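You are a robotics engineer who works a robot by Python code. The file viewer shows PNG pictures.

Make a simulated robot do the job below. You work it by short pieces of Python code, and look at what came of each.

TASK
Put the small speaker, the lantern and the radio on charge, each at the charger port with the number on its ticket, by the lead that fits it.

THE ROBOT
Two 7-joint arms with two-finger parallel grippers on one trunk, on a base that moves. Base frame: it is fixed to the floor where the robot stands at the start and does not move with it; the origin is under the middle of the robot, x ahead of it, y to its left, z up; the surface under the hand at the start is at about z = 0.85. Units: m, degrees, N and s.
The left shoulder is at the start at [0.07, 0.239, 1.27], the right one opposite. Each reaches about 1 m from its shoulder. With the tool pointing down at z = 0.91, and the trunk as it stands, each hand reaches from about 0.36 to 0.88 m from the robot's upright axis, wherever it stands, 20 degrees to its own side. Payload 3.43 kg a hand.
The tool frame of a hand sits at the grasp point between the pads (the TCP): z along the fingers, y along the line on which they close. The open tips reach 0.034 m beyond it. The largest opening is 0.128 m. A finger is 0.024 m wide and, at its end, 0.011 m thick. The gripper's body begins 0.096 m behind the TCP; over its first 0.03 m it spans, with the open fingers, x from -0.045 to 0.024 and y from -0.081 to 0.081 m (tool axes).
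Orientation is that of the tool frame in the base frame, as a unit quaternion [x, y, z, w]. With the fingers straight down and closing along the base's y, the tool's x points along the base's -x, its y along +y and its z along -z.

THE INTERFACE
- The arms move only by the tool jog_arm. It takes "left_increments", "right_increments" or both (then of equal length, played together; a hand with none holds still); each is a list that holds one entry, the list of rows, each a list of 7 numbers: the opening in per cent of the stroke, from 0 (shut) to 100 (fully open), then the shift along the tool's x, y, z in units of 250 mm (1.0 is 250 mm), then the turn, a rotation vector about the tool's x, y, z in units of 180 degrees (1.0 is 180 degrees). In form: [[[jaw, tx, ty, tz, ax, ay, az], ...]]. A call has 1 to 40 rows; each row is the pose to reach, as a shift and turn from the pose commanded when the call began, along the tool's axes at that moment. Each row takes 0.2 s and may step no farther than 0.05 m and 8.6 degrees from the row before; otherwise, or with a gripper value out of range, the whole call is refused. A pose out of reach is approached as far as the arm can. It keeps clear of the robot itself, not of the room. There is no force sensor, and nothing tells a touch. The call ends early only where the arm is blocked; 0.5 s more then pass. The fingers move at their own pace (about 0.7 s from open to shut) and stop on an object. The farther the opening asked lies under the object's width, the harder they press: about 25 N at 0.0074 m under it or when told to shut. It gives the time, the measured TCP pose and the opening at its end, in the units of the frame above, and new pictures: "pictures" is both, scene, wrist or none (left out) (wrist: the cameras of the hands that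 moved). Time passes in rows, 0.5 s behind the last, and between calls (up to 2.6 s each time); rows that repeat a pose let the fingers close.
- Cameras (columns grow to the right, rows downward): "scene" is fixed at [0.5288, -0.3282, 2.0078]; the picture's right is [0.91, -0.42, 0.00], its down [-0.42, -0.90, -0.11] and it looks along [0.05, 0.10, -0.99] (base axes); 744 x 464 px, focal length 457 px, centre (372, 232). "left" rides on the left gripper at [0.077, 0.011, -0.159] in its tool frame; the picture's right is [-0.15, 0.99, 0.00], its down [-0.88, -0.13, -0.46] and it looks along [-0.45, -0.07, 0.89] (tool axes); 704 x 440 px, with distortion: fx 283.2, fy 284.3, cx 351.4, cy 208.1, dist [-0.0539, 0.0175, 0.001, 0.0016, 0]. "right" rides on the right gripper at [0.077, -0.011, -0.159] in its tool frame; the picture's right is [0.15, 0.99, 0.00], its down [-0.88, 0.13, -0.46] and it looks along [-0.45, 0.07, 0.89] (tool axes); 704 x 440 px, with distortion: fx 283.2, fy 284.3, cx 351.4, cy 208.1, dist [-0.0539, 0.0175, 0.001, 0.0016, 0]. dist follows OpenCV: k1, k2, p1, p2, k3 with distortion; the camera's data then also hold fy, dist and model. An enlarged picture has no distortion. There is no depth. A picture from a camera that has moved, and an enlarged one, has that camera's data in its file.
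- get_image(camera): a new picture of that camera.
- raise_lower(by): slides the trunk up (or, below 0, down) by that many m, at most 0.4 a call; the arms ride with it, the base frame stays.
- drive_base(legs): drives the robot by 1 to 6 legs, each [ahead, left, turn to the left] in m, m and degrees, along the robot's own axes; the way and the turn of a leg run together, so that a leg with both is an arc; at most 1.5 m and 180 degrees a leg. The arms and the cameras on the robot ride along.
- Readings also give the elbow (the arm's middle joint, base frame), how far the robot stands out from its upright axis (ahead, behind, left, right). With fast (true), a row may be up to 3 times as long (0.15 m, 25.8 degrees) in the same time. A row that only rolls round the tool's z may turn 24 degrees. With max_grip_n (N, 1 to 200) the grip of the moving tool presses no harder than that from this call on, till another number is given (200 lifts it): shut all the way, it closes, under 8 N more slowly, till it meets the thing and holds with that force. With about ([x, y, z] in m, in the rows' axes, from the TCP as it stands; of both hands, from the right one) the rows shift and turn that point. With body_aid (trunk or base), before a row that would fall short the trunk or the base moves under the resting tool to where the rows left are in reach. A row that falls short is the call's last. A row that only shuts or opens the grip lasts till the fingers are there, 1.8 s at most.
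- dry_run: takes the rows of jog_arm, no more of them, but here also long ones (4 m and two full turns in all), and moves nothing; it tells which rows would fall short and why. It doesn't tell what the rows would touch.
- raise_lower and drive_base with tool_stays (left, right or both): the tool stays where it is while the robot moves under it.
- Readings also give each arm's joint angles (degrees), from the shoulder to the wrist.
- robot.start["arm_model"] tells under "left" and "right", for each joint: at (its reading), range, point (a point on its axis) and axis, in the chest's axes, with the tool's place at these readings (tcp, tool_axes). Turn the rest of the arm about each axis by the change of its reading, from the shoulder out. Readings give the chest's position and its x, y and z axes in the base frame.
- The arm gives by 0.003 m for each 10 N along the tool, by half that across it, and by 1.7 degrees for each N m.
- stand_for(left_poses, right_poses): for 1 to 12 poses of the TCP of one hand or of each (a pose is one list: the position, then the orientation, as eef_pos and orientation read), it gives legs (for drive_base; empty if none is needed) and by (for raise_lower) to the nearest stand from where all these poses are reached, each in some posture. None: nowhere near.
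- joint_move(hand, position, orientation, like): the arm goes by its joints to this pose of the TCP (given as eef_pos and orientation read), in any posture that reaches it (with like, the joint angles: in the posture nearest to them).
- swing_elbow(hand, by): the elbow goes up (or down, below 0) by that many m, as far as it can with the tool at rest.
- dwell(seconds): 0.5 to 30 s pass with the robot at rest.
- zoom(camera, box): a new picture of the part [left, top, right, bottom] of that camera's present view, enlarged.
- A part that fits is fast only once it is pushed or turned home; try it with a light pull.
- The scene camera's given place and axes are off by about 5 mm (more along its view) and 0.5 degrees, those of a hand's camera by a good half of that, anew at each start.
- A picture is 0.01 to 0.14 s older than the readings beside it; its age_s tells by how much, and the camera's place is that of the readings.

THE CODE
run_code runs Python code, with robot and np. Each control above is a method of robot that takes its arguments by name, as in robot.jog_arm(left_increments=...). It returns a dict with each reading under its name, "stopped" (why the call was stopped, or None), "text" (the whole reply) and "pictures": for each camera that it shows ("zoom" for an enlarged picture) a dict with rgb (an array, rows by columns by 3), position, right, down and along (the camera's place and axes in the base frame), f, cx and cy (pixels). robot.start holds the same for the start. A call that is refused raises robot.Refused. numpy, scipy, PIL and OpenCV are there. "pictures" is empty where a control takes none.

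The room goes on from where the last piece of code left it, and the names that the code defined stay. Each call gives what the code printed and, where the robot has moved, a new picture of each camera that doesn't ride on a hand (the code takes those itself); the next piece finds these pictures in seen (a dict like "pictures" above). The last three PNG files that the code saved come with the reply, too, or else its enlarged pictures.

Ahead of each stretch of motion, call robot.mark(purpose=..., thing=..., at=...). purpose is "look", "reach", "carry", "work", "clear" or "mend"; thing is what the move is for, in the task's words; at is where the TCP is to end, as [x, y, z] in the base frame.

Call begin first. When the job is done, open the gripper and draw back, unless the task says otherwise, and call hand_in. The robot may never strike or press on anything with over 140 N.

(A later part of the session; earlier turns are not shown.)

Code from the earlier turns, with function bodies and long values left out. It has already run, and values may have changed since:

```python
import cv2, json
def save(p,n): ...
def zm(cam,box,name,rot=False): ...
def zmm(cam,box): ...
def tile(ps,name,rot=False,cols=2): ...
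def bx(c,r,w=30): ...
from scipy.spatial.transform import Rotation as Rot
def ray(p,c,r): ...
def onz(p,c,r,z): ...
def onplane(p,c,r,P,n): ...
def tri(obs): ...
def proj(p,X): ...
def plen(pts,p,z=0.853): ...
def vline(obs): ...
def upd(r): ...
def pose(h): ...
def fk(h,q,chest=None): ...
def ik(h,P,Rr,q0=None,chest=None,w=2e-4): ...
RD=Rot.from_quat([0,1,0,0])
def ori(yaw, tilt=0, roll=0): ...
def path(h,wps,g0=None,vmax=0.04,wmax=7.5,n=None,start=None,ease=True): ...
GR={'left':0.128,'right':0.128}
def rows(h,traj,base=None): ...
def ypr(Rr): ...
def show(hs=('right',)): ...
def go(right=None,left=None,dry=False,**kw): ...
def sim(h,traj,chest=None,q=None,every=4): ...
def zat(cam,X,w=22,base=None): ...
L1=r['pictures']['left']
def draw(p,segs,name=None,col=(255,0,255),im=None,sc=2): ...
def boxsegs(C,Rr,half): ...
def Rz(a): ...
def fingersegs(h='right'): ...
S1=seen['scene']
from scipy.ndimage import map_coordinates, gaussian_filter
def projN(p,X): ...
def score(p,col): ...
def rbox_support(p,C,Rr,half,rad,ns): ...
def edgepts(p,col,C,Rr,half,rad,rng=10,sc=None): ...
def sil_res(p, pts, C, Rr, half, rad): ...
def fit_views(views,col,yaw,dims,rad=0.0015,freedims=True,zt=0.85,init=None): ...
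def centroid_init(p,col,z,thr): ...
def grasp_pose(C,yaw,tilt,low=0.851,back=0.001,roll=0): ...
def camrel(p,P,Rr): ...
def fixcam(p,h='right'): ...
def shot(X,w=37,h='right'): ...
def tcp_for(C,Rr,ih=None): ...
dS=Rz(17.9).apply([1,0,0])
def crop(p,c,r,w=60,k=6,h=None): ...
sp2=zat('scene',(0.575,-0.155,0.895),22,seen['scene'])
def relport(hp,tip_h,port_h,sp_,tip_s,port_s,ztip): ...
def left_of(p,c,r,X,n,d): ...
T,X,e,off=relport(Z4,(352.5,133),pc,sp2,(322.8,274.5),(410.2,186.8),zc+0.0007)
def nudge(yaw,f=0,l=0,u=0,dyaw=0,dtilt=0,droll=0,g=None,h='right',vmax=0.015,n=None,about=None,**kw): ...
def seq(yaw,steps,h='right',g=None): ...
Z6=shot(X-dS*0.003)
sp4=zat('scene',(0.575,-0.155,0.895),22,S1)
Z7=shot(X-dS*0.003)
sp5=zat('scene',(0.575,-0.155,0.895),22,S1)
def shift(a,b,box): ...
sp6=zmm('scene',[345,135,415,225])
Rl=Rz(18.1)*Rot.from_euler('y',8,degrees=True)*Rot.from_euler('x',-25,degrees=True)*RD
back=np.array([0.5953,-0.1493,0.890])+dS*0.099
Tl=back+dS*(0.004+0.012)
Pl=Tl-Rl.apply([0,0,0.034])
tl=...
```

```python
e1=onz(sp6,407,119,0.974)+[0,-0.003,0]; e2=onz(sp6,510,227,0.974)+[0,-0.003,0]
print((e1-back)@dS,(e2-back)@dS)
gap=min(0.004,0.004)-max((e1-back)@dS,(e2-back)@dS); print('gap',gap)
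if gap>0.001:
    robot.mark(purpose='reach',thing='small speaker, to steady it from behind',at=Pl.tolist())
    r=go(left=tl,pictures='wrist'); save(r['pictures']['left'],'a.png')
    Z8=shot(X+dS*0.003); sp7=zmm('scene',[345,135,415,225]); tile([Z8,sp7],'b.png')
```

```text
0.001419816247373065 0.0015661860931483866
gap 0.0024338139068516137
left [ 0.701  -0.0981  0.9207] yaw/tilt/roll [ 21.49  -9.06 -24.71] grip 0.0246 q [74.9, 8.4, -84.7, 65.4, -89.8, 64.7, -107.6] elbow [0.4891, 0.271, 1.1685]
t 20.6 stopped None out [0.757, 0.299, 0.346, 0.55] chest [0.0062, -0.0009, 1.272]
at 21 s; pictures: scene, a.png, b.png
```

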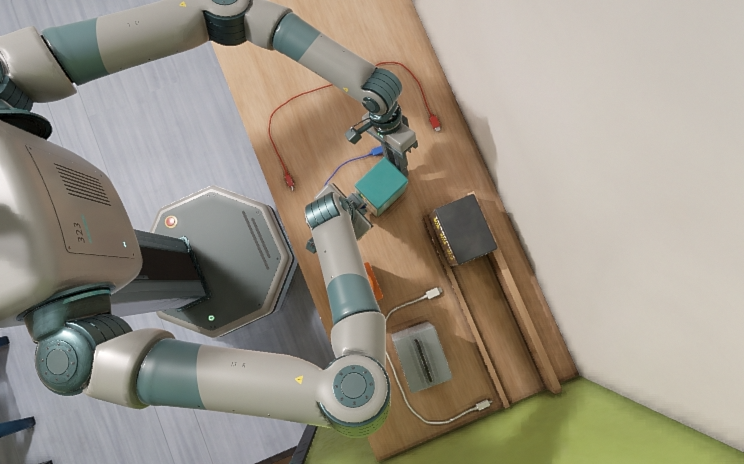

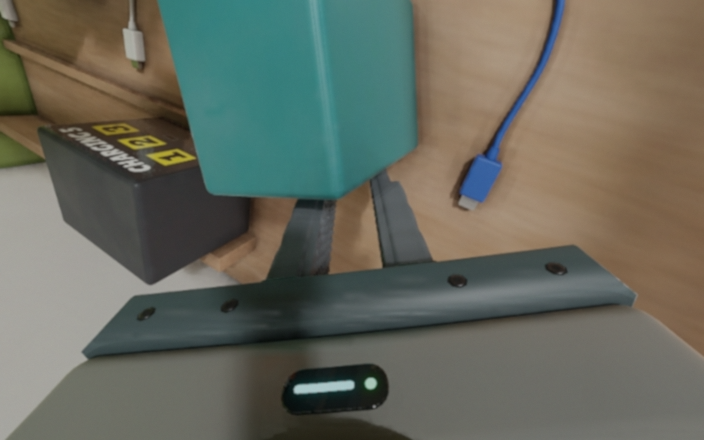

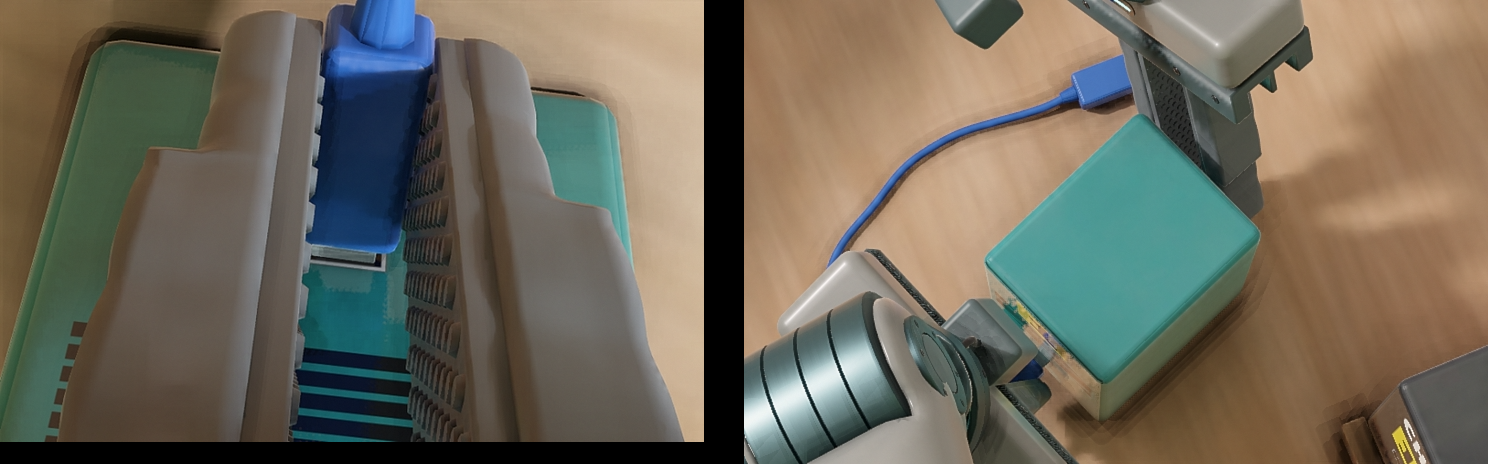

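```python
show(); print(shift(sp6,sp7,(420,230,530,330)))
robot.mark(purpose='work',thing='small plug of the blue lead into the small speaker',at=(pose('right')[0]+dS*0.008).tolist())
r=go(seq(18.1,[(1.7*i,0,0) for i in range(1,6)])); show(('left',))
Z9=shot(X+dS*0.003); sp8=zmm('scene',[345,135,415,225]); print(shift(sp6,sp8,(420,230,530,330)))
sp9=zat('scene',(0.585,-0.152,0.895),22,S1)
tile([Z9,sp9],'b.png'); tile([crop(Z8,352,250),crop(Z9,352,250)],'a.png')
```

```text
right [ 0.566  -0.1586  0.9257] yaw/tilt/roll [18.04 15.53  0.33] grip 0.0119 q [99.9, 35.6, -123.7, 119.2, -113.9, 56.1, -106.2] elbow [0.43, -0.4678, 1.3173]
t 20.6 stopped None out [0.757, 0.299, 0.346, 0.55] chest [0.0062, -0.0009, 1.272]
(np.float64(0.8), np.float64(-0.21), 0.995)
right [ 0.57   -0.1566  0.9262] yaw/tilt/roll [17.89 15.03  0.08] grip 0.0119 q [100.0, 34.9, -123.5, 117.9, -112.4, 56.2, -107.3] elbow [0.4337, -0.4653, 1.3204]
t 21.9 stopped None out [0.756, 0.299, 0.347, 0.547] chest [0.0057, -0.0013, 1.272]
left [ 0.7035 -0.0956  0.9199] yaw/tilt/roll [ 21.37  -8.53 -24.58] grip 0.0244 q [75.0, 8.6, -84.9, 65.7, -90.2, 64.5, -107.4] elbow [0.4887, 0.2715, 1.1669]
t 21.9 stopped None out [0.756, 0.299, 0.347, 0.547] chest [0.0057, -0.0013, 1.272]
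(np.float64(3.84), np.float64(-5.35), 0.981)
at 22 s; pictures: scene, b.png, a.png
```

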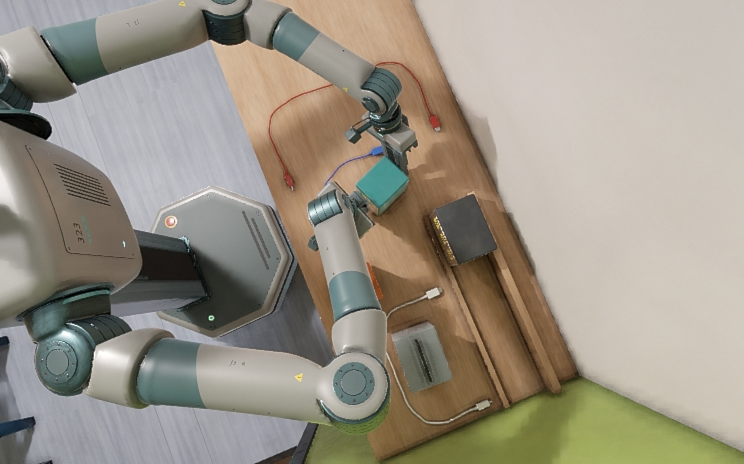

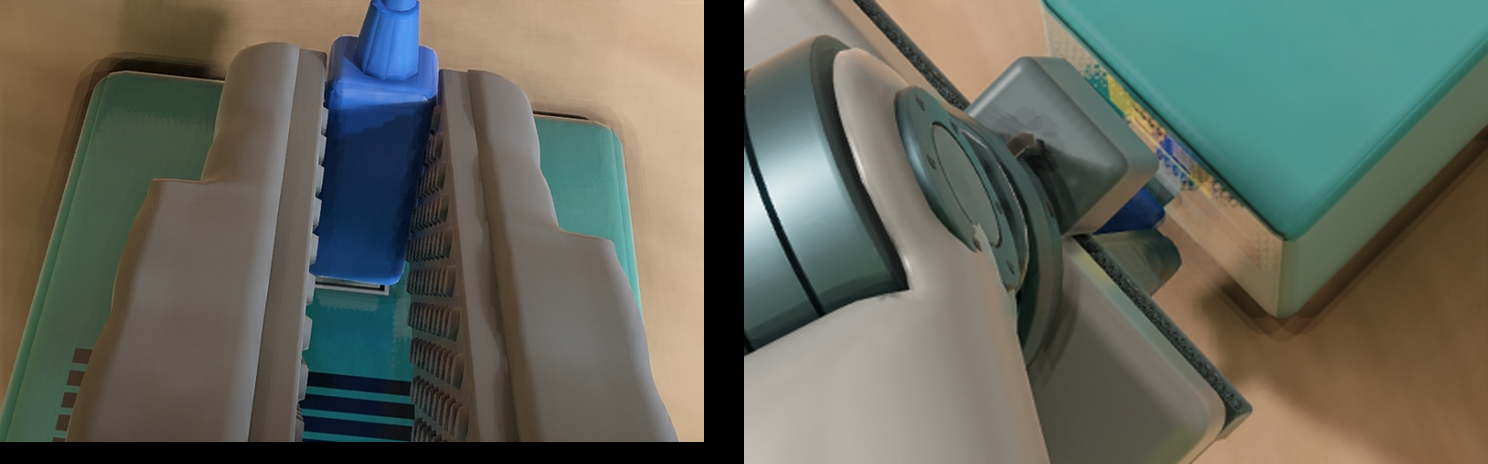

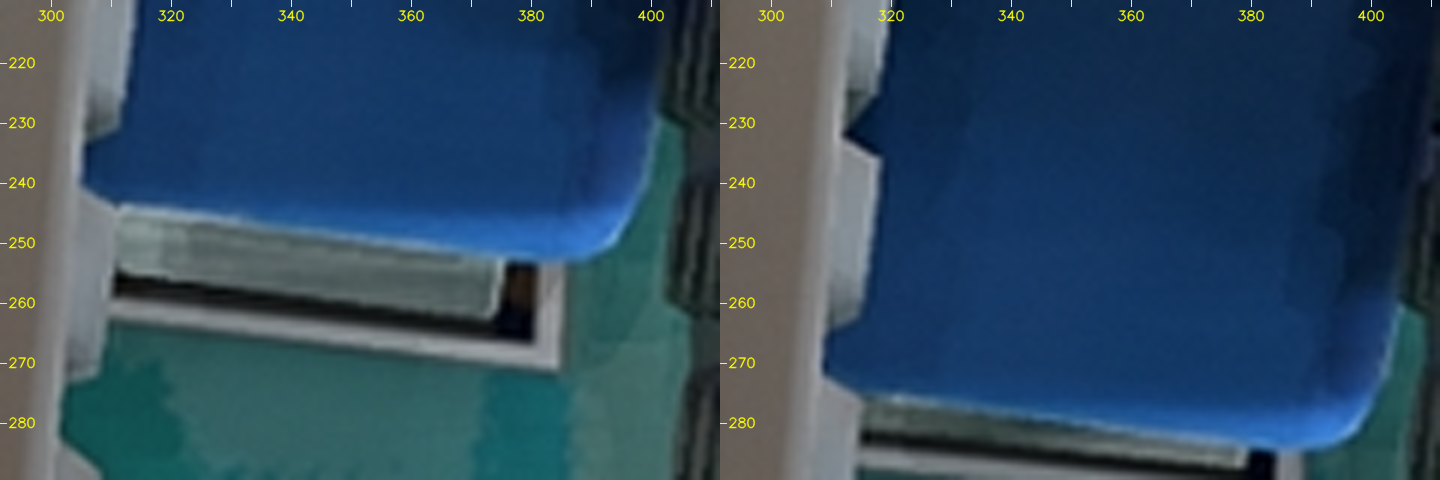

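```python
r=go(seq(18.1,[(1.5*i,0,0) for i in range(1,5)])); show(('left',))
Z10=shot(X+dS*0.003); sp10=zat('scene',(0.585,-0.152,0.895),22,S1); print(shift(sp9,sp10,(500,190,590,280)))
tile([Z10,sp10],'b.png'); tile([crop(Z10,352,290),crop(sp10,430,205)],'a.png')
```

```text
right [ 0.5764 -0.1562  0.9246] yaw/tilt/roll [17.89 15.03  0.08] grip 0.0119 q [99.9, 34.6, -123.3, 116.9, -111.6, 56.0, -108.2] elbow [0.4353, -0.4578, 1.3173]
t 22.8 stopped None out [0.757, 0.299, 0.346, 0.544] chest [0.0059, -0.0011, 1.272]
left [ 0.7038 -0.0959  0.9199] yaw/tilt/roll [ 21.4   -8.27 -24.49] grip 0.0246 q [75.1, 8.5, -84.9, 65.5, -90.3, 64.5, -107.4] elbow [0.4835, 0.2741, 1.1671]
t 22.8 stopped None out [0.757, 0.299, 0.346, 0.544] chest [0.0059, -0.0011, 1.272]
(np.float64(10.34), np.float64(-7.13), 0.925)
at 23 s; pictures: scene, b.png, a.png
```

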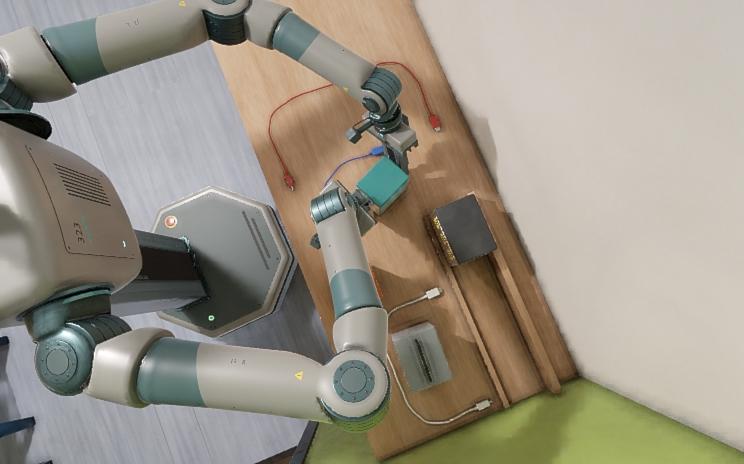

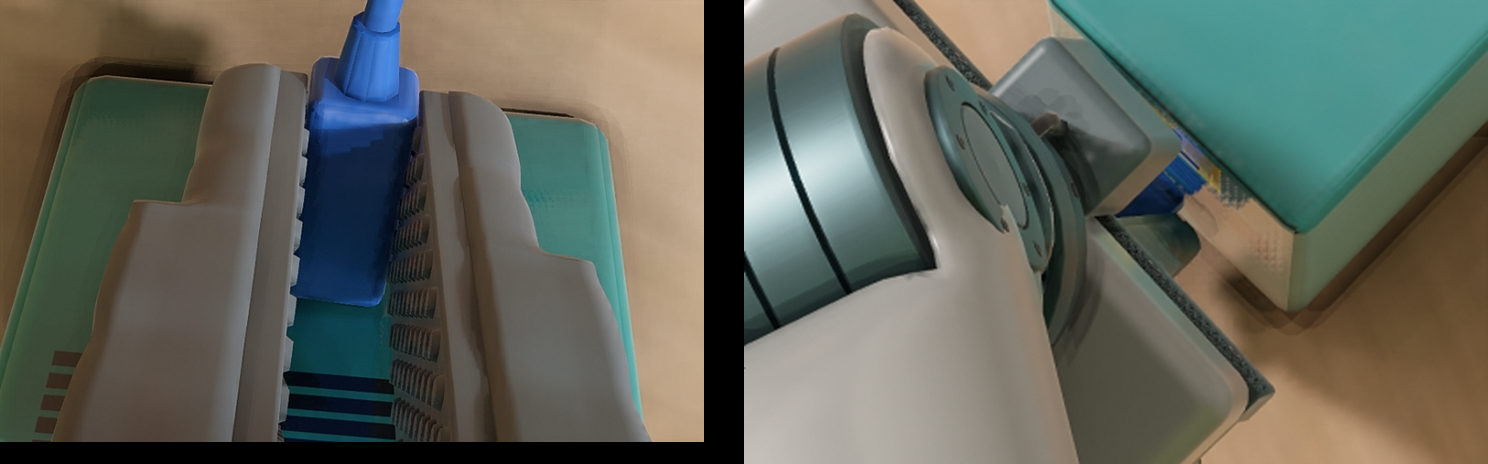

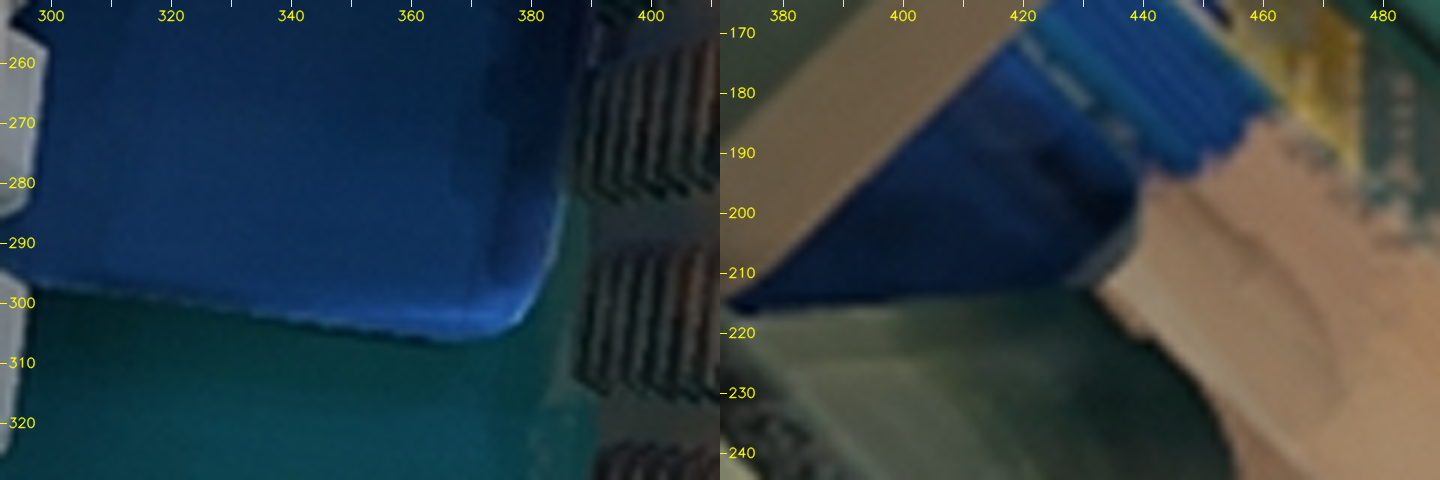

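```python
def prof(p,c,r0,r1,w=8):
    v=p['rgb'][r0:r1,c-w:c+w].astype(float).mean(1); g=np.linalg.norm(np.gradient(gaussian_filter(v,(0.8,0)),axis=0),axis=1)
    return [(r0+i,round(g[i])) for i in range(1,len(g)-1) if g[i]>g[i-1] and g[i]>=g[i+1] and g[i]>4]
print(prof(Z10,330,280,400))
r=go(seq(18.1,[(1.2,0,0),(2.5,0,0)])); show(('left',))
Z11=shot(X+dS*0.003); sp11=zat('scene',(0.585,-0.152,0.895),22,S1); print(shift(sp10,sp11,(500,190,590,280)))
print(prof(Z11,330,280,420))
tile([Z11,sp11],'b.png'); tile([crop(Z11,352,300),crop(sp11,430,205)],'a.png')
```

```text
[(302, 10), (374, 22), (389, 22), (396, 23)]
right [ 0.5768 -0.1554  0.9261] yaw/tilt/roll [18.11 14.56  0.12] grip 0.0119 q [99.9, 34.4, -123.3, 116.5, -111.1, 55.9, -108.7] elbow [0.4342, -0.458, 1.3175]
t 23.5 stopped None out [0.757, 0.299, 0.346, 0.543] chest [0.0052, -0.0014, 1.2727]
left [ 0.7054 -0.0956  0.9204] yaw/tilt/roll [ 21.34  -8.01 -24.42] grip 0.0246 q [75.1, 8.6, -85.0, 65.5, -90.4, 64.4, -107.4] elbow [0.4835, 0.2741, 1.1671]
t 23.5 stopped None out [0.757, 0.299, 0.346, 0.543] chest [0.0052, -0.0014, 1.2727]
(np.float64(2.14), np.float64(-3.04), 0.986)
[(317, 14), (321, 4), (389, 21), (404, 23), (412, 23)]
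at 23 s; pictures: scene, b.png, a.png
```

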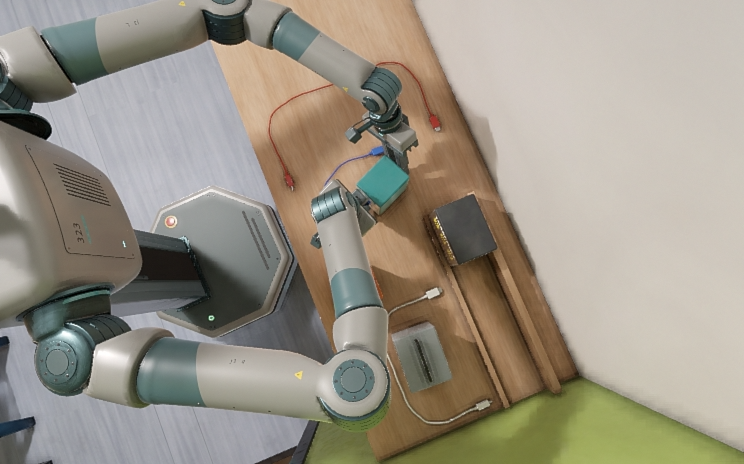

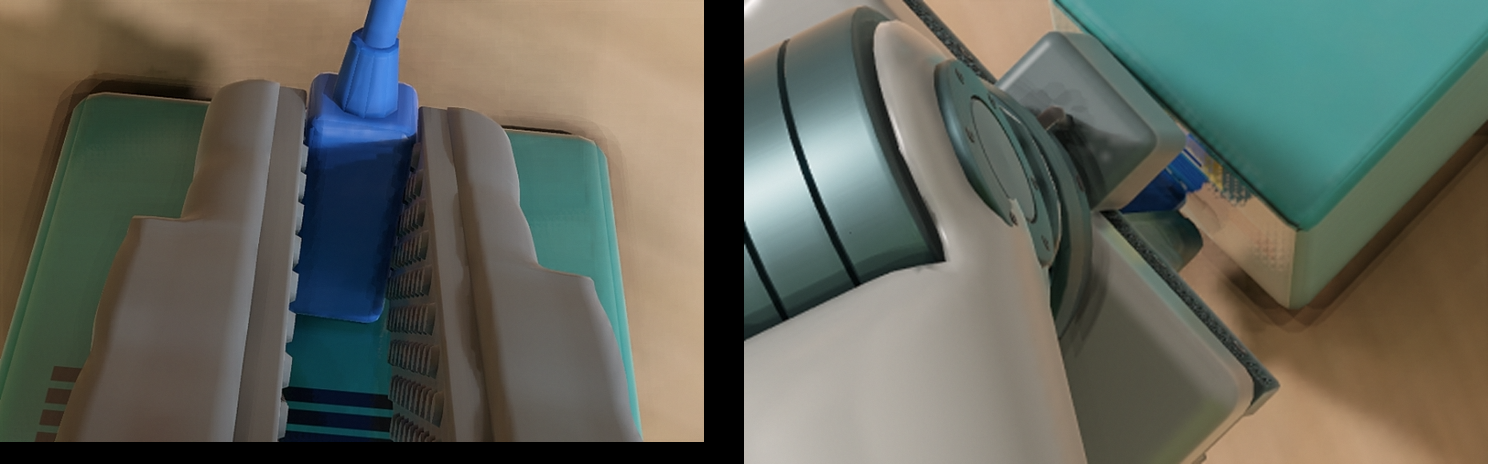

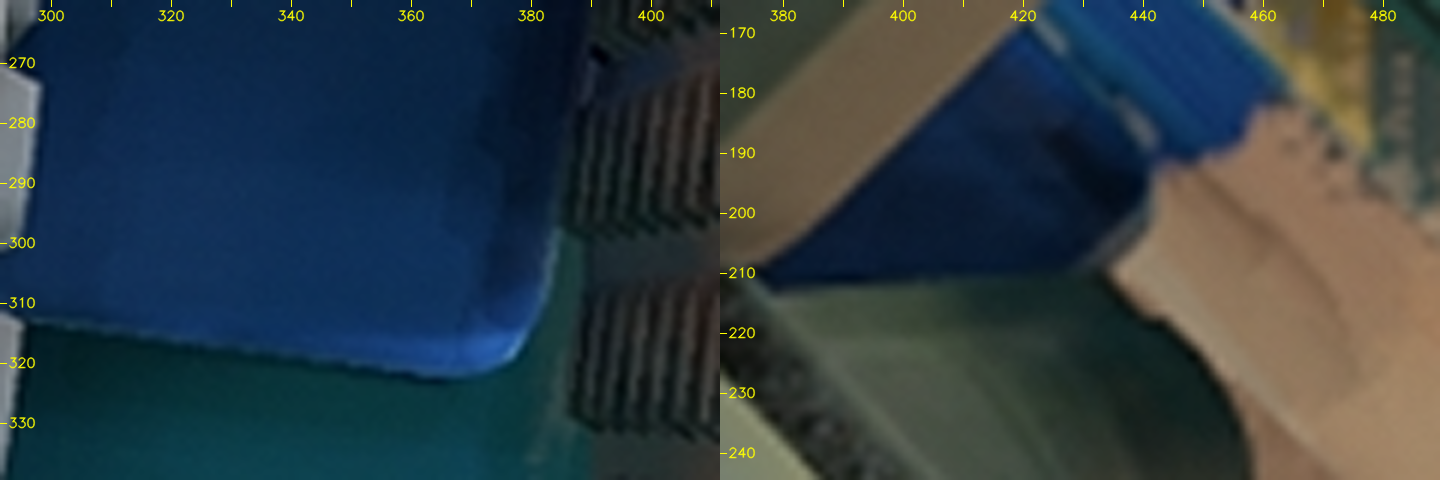

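```python
Pl0,Rl0=pose('left')
tl=[(Pl0,Rl0,0.025)]*2+path('left',[(Pl0+dS*0.006-Rl0.apply([0,0,0.04]),Rl0,0.025),(Pl0+dS*0.008-Rl0.apply([0,0,0.13]),Rl0,0.025),((0.64,0.17,1.10),Rl0,0.025)],vmax=0.04)
n=8; tr=seq(18.1,[(-19*(i+1)/n,0,-0.3) for i in range(n)])
robot.mark(purpose='work',thing='light pull on the blue plug in the small speaker',at=tr[-1][0].tolist())
r=go(tr,tl)
Z12=shot(X-dS*0.012); sp12=zat('scene',(0.575,-0.155,0.895),22,S1); print(shift(sp2,sp12,(490,200,580,290)))
print(prof(Z12,330,250,420))
sp13=zmm('scene',[345,135,415,225]); tile([Z12,sp12,sp13],'b.png')
```

```text
right [ 0.5641 -0.158   0.9262] yaw/tilt/roll [17.89 15.6   0.1 ] grip 0.0119 q [100.3, 35.5, -124.3, 119.5, -114.3, 55.9, -105.5] elbow [0.4311, -0.4642, 1.3204]
left [0.6383 0.1702 1.0974] yaw/tilt/roll [ 21.56  -8.91 -24.5 ] grip 0.0246 q [85.3, 43.9, -76.7, 96.3, -76.8, 79.4, -108.7] elbow [0.3986, 0.5116, 1.2513]
t 27.4 stopped None out [0.691, 0.299, 0.594, 0.549] chest [0.0047, 0.0, 1.2725]
(np.float64(-383.12), np.float64(99.34), 0.688)
[(340, 12), (415, 21)]
at 27 s; pictures: scene, b.png
```

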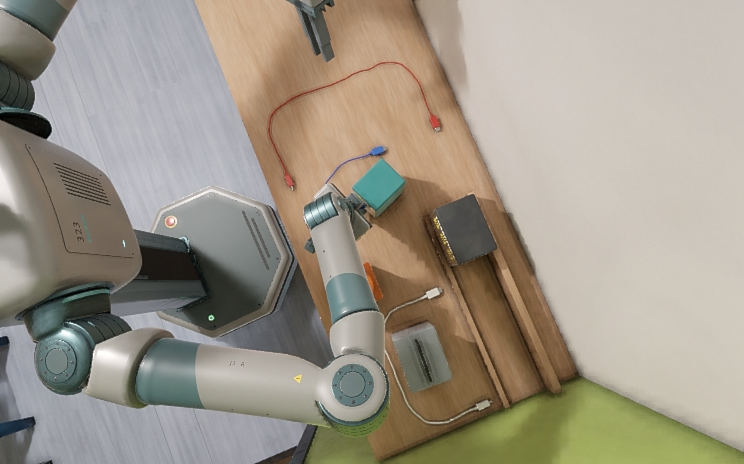

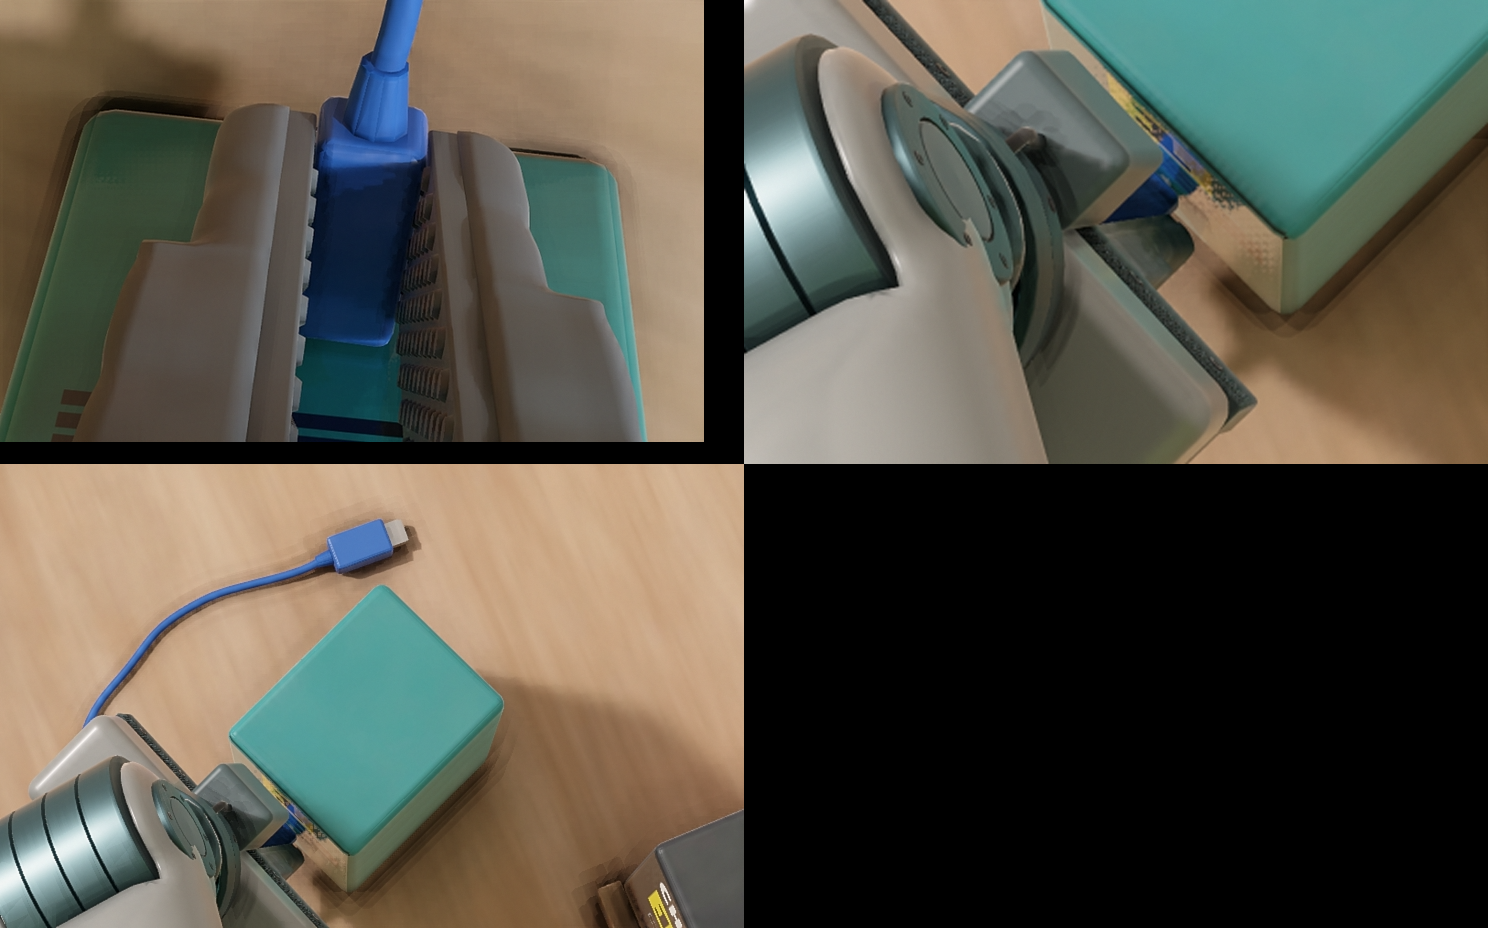

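```python
SOFF=np.array([-0.002,-0.004,0])
k=zat('scene',onz(S1,379,151,0.856),22,S1)
f=fit_views([k],'blue',-3,(0.0297,0.0177,0.0115),freedims=False); print(f)
Cbb=f[0][0][0]+SOFF; ybb=f[0][0][1]
cor=[onz(sp13,*c,0.975)+SOFF for c in[(382,120),(228,270),(505,240)]]; print(cor)
for c in cor: print(Rz(-ybb).apply(c-Cbb))
draw(k,boxsegs(f[0][0][0],Rz(ybb),f[1]/2000),'a.png')
```

```text
([(array([ 0.6839, -0.0274,  0.8558]), np.float64(-4.506697673749142))], array([29.7001, 17.7003, 11.5001]), np.float64(0.3933592799133123))
[array([ 0.6677, -0.0824,  0.975 ]), array([ 0.5764, -0.1157,  0.975 ]), array([ 0.6944, -0.1552,  0.975 ])]
[-0.0101 -0.0519  0.1192]
[-0.0985 -0.0923  0.1192]
[ 0.0222 -0.1224  0.1192]
at 27 s; pictures: a.png
```

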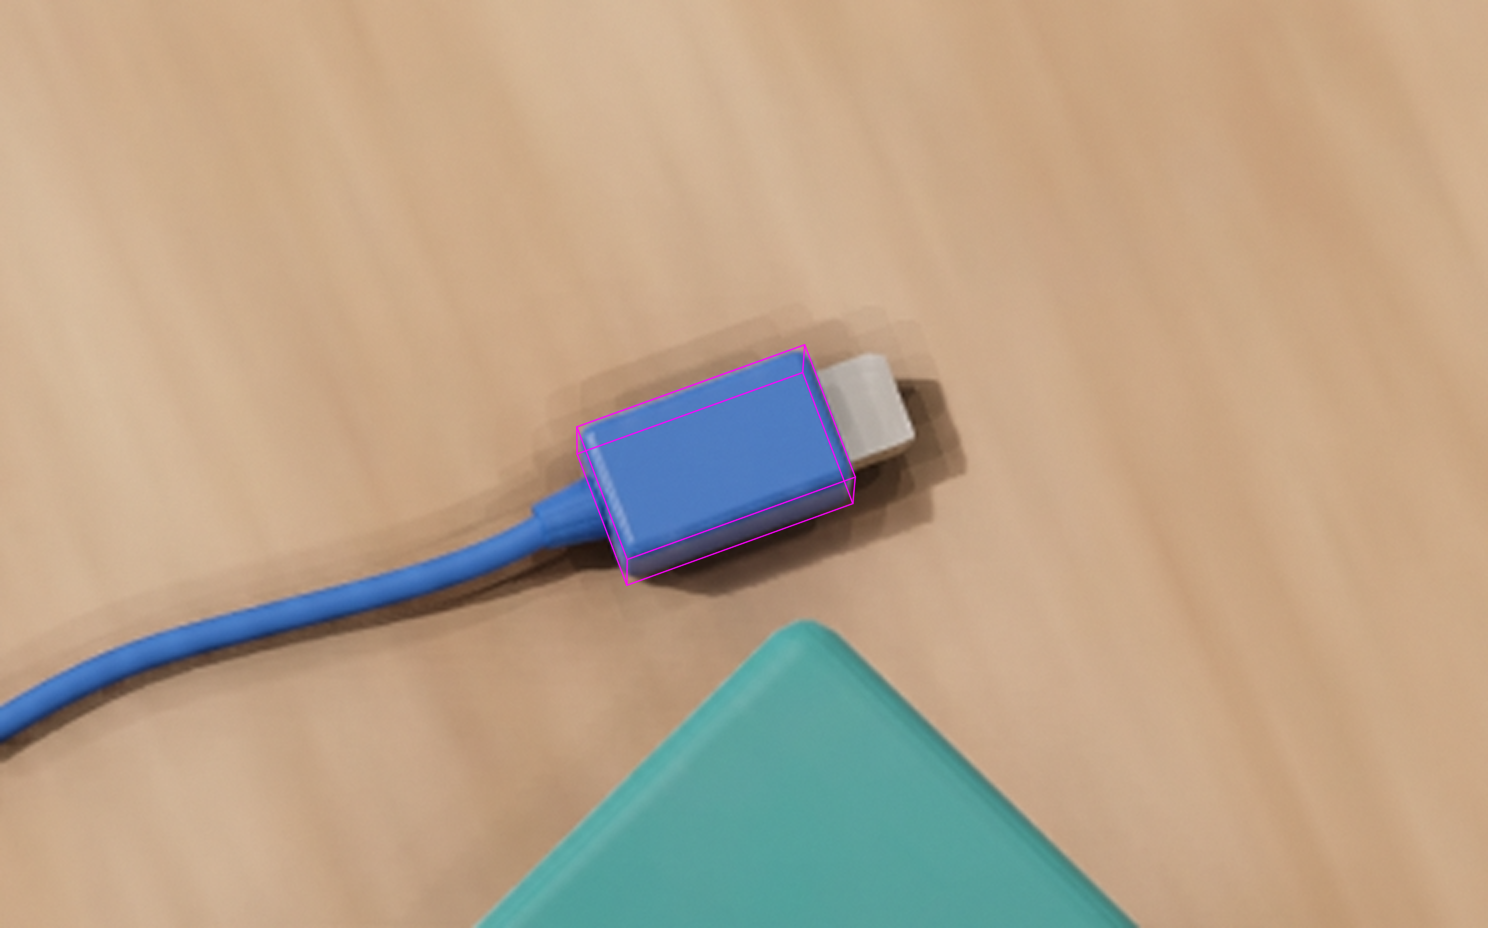

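```python
P,Rr=pose('right'); ax=Rr.apply([0,0,1])
Pg,Rg=grasp_pose(Cbb,ybb,8,low=0.8525,back=0.002,roll=-5); print(Pg)
Ph=Pg-Rg.apply([0,0,0.06])
tr=[(P,Rr,0.024),(P,Rr,0.024)]+path('right',[(P-ax*0.03,Rr,0.026),((0.555,-0.135,1.025),ori(14,14),0.03),((0.625,-0.055,1.045),ori(3,10,-3),0.032),((0.668,-0.024,1.0),Rg,0.034),(Ph,Rg,0.034)],g0=0.024)
for p,r_,g in tr[2:]: print((p+r_.apply([0,0,0.034])).round(3),end='')
print(); go(tr,dry=True)
robot.mark(purpose='reach',thing='big plug of the blue lead',at=Pg.tolist())
r=go(tr,pictures='wrist'); R5=fixcam(r['pictures']['right']); save(R5,'b.png')
Zb=shot(Cbb); f=fit_views([Zb],'blue',ybb,(0.0297,0.0177,0.0115),freedims=False,init=Cbb); print(f)
im=draw(Zb,boxsegs(f[0][0][0],Rz(f[0][0][1]),f[1]/2000),sc=1)
sp14=zat('scene',(0.575,-0.155,0.895),22,S1); tile([dict(rgb=im),sp14],'a.png')
```

```text
[ 0.6754 -0.028   0.8877]
[ 0.57  -0.157  0.902][ 0.565 -0.157  0.93 ][ 0.563 -0.147  0.971][ 0.563 -0.13   0.994][ 0.581 -0.104  1.004][ 0.612 -0.074  1.01 ][ 0.639 -0.051  1.01 ][ 0.666 -0.032  0.985][ 0.672 -0.026  0.953][ 0.672 -0.026  0.924][ 0.672 -0.025  0.913]
every row is in reach
right [ 0.6659 -0.0213  0.9444] yaw/tilt/roll [-4.16  7.89 -5.35] grip 0.034 q [98.9, 8.6, -118.6, 83.8, -87.0, 67.4, -102.1] elbow [0.495, -0.2747, 1.3192]
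t 30.7 stopped None out [0.699, 0.299, 0.596, 0.354] chest [0.006, 0.0017, 1.2684]
([(array([ 0.68  , -0.0314,  0.8558]), np.float64(-4.007596791755809))], array([29.7002, 17.7009, 11.5002]), np.float64(0.6752399750637679))
at 31 s; pictures: scene, b.png, a.png
```

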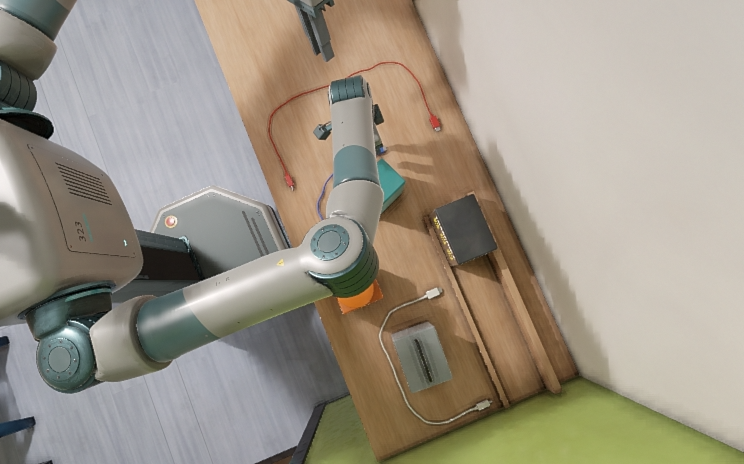

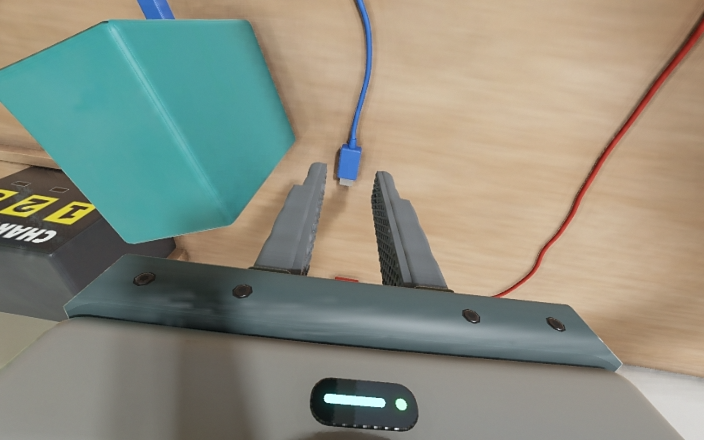

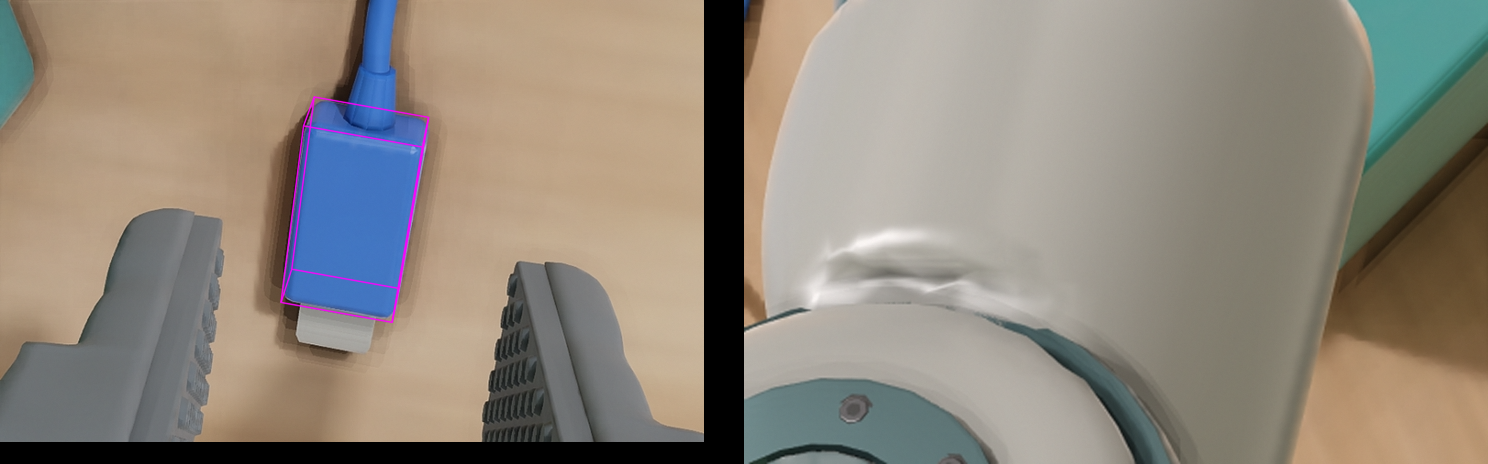

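```python
Cbb=f[0][0][0]+Rz(-4).apply([0,-0.0004,0]); ybb=-4.2
print('corner',onz(R5,232,226,0.975),Rz(4).apply(onz(R5,232,226,0.975)-Cbb))
Pg,Rg=grasp_pose(Cbb,ybb,8,low=0.8528,back=0.002,roll=-5)
tr=path('right',[(Pg,Rg,0.028)],vmax=0.02)
r=go(tr); Zc=shot(Cbb); f=fit_views([Zc],'blue',ybb,(0.0297,0.0177,0.0115),freedims=False,init=Cbb); print(f,Pg)
im=draw(Zc,boxsegs(f[0][0][0],Rz(f[0][0][1]),f[1]/2000),sc=2); draw(Zc,fingersegs(),'a.png',(0,255,0),im)
```

```text
corner [ 0.6697 -0.0843  0.975 ] [-0.0066 -0.0531  0.1192]
right [ 0.6734 -0.029   0.8885] yaw/tilt/roll [-4.14  7.76 -5.01] grip 0.0283 q [94.4, 7.7, -121.4, 79.8, -89.3, 63.3, -103.3] elbow [0.4975, -0.2744, 1.2832]
t 32.3 stopped None out [0.707, 0.299, 0.596, 0.35] chest [0.0055, 0.0007, 1.27]
([(array([ 0.6786, -0.0321,  0.8558]), np.float64(-4.4051954086108775))], array([29.7003, 18.0941, 11.5002]), np.float64(0.3132034847744194)) [ 0.6734 -0.0284  0.888 ]
at 32 s; pictures: scene, a.png
```

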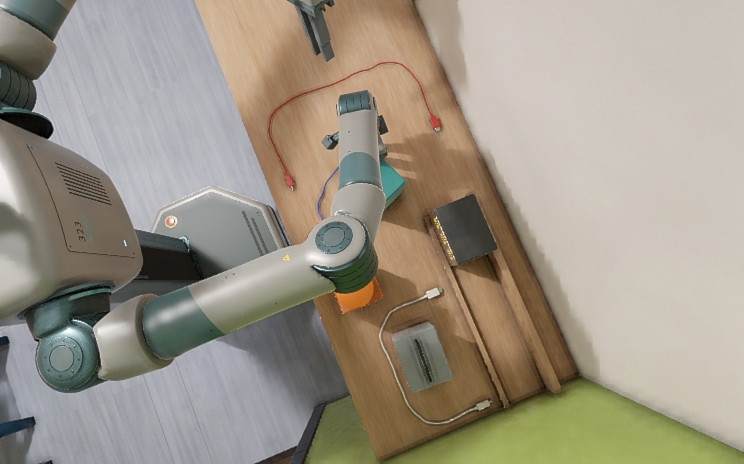

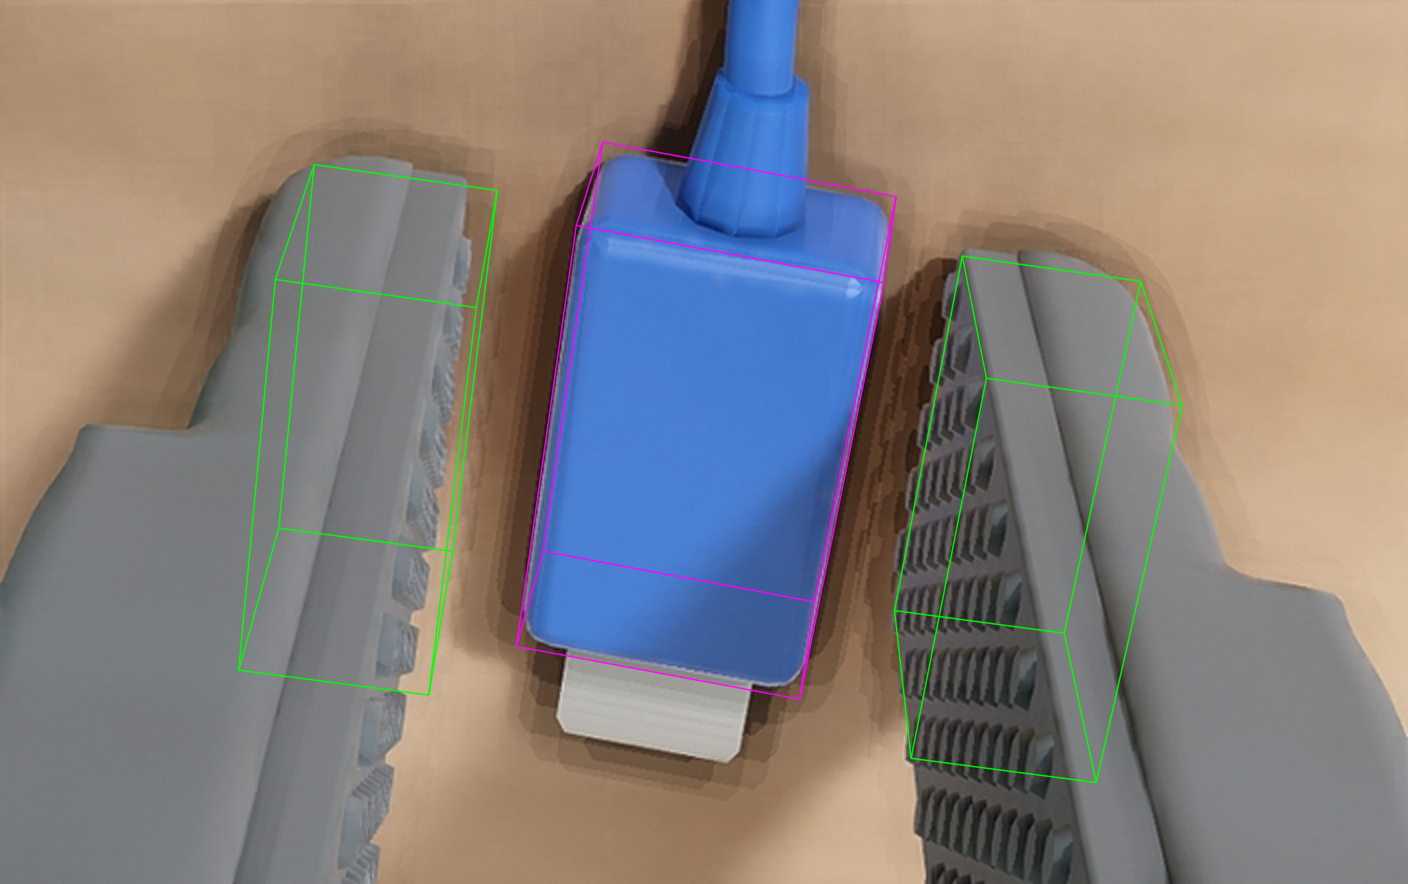

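```python
P,Rr=pose('right'); P2=P+Rz(ybb).apply([-0.001,-0.0005,-0.0015])
r=go([(P2,Rr,0.024),(P2,Rr,0.0)]); G2=pose('right')
Zd=shot(Cbb); f=fit_views([Zd],'blue',ybb,(0.0297,0.018,0.0115),freedims=False,init=Cbb); print(f)
im=draw(Zd,boxsegs(f[0][0][0],Rz(f[0][0][1]),f[1]/2000),'a.png',sc=2)
print(G2[1].inv().apply(f[0][0][0]-G2[0]))
```

```text
right [ 0.6741 -0.0272  0.8881] yaw/tilt/roll [-4.26  8.33 -4.75] grip 0.0168 q [94.5, 8.0, -121.7, 80.8, -90.3, 62.6, -102.1] elbow [0.4966, -0.2722, 1.2853]
t 33.0 stopped None out [0.705, 0.299, 0.596, 0.352] chest [0.0053, 0.0007, 1.2701]
([(array([ 0.6806, -0.031 ,  0.8558]), np.float64(-3.451741349516741))], array([29.7001, 18.    , 11.5001]), np.float64(0.5306990536499256))
[-0.002  -0.0006  0.0331]
at 33 s; pictures: scene, a.png
```

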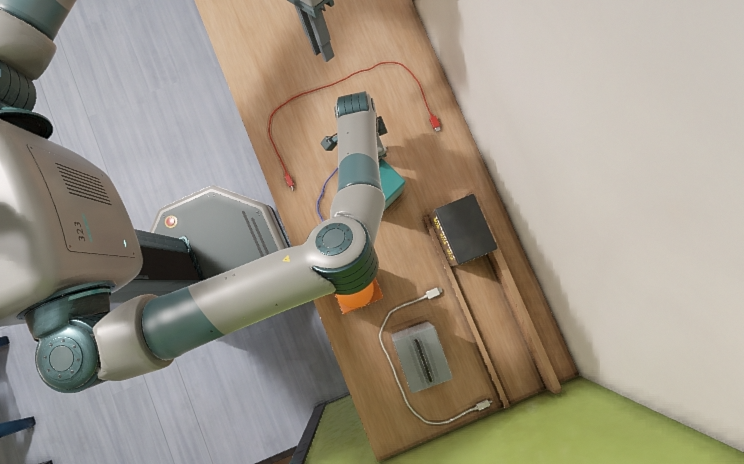

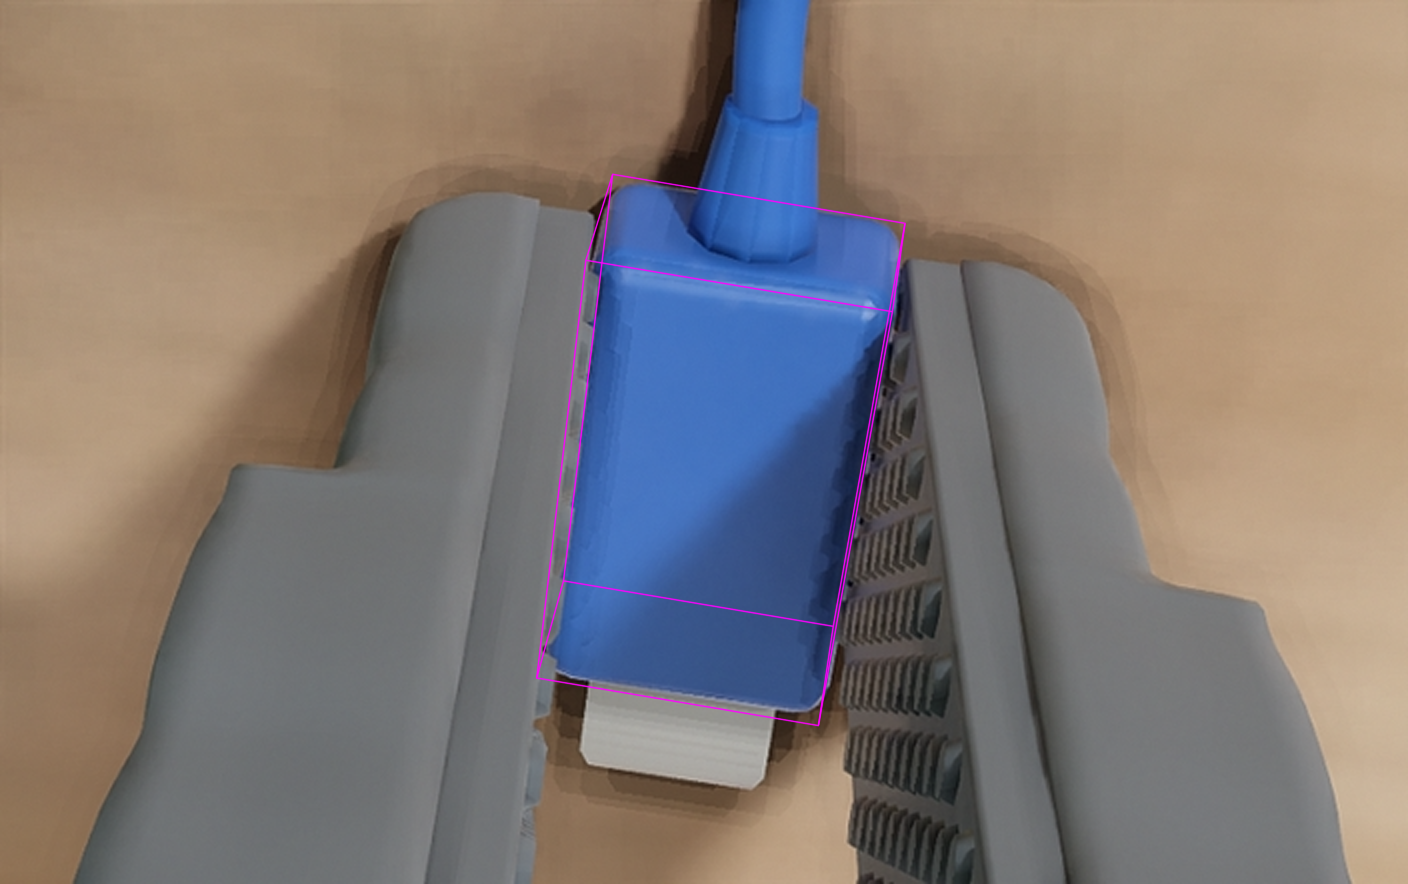

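```python
print('cap',tri([(L1,37,314),(S1,353,291)]))
inhand=np.array([-0.002,-0.0005,0.0325]); yC=-2.3; dC=Rz(yC).apply([1,0,0])
port={1:np.array([0.7235,-0.2695,0.8936]),2:np.array([0.722,-0.310,0.8936]),3:np.array([0.7205,-0.350,0.8936])}
Rt=ori(yC-0.4,8.3); Ppre=tcp_for(port[1]-dC*(0.015+0.010+0.02),Rt); print(Ppre)
P,Rr=pose('right')
tr=path('right',[(P+[-0.012,0.006,0.07],Rr,0),((0.615,-0.05,1.07),ori(-4,8,-3),0),((0.585,-0.15,1.10),ori(-4,8),0),((0.63,-0.245,1.045),Rt,0),((0.668,-0.266,0.965),Rt,0),(Ppre,Rt,0)],vmax=0.035)
for p,r_,g in tr: print((p+r_.apply([0,0,0.034])).round(3),end='')
print(); sim('right',tr); go(tr,dry=True)
robot.mark(purpose='carry',thing='big plug of the blue lead, to charger port 1',at=Ppre.tolist())
r=go(tr,pictures='wrist'); R6=fixcam(r['pictures']['right']); save(R6,'b.png')
Ze=shot(port[1]-dC*0.008); save(Ze,'a.png')
```

```text
cap (array([ 0.4835, -0.3276,  1.0242]), [0.9, 0.9])
[ 0.6719 -0.2669  0.9255]
[ 0.678 -0.029  0.863][ 0.674 -0.026  0.889][ 0.667 -0.024  0.923][ 0.657 -0.027  0.958][ 0.643 -0.034  0.993][ 0.628 -0.044  1.023][ 0.616 -0.058  1.041][ 0.603 -0.086  1.054][ 0.593 -0.123  1.064][ 0.59  -0.156  1.066][ 0.599 -0.189  1.057][ 0.615 -0.22   1.038][ 0.632 -0.242  1.016][ 0.647 -0.254  0.992][ 0.664 -0.263  0.96 ][ 0.674 -0.266  0.927][ 0.677 -0.267  0.901][ 0.677 -0.267  0.892]
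0 [ 0.673 -0.026  0.897] [  95.    8. -121.   79.  -89.   63. -103.] 0.0 elbow [ 0.498 -0.267  1.288]
4 [ 0.638 -0.031  1.027] [ 107.   13. -116.   92.  -83.   70. -100.] 0.0 elbow [ 0.48  -0.304  1.379]
8 [ 0.588 -0.123  1.097] [ 115.   29. -115.  109.  -81.   71. -101.] 0.0 elbow [ 0.429 -0.417  1.425]
12 [ 0.627 -0.242  1.05 ] [ 111.   41. -119.  105.  -85.   68. -117.] 0.0 elbow [ 0.395 -0.497  1.381]
16 [ 0.672 -0.267  0.934] [ 100.   38. -122.   93.  -91.   59. -122.] 0.0 elbow [ 0.422 -0.481  1.313]
17 [ 0.672 -0.267  0.925] [  99.   38. -122.   93.  -91.   58. -122.] 0.0 elbow [ 0.423 -0.48   1.308]
every row is in reach
right [ 0.6707 -0.2685  0.9249] yaw/tilt/roll [-3.    8.04 -0.13] grip 0.0 q [99.4, 38.8, -121.8, 94.2, -91.8, 59.3, -121.3] elbow [0.4197, -0.4872, 1.3088]
t 37.8 stopped None out [0.702, 0.299, 0.594, 0.573] chest [0.0063, 0.0005, 1.2665]
at 38 s; pictures: scene, b.png, a.png
```

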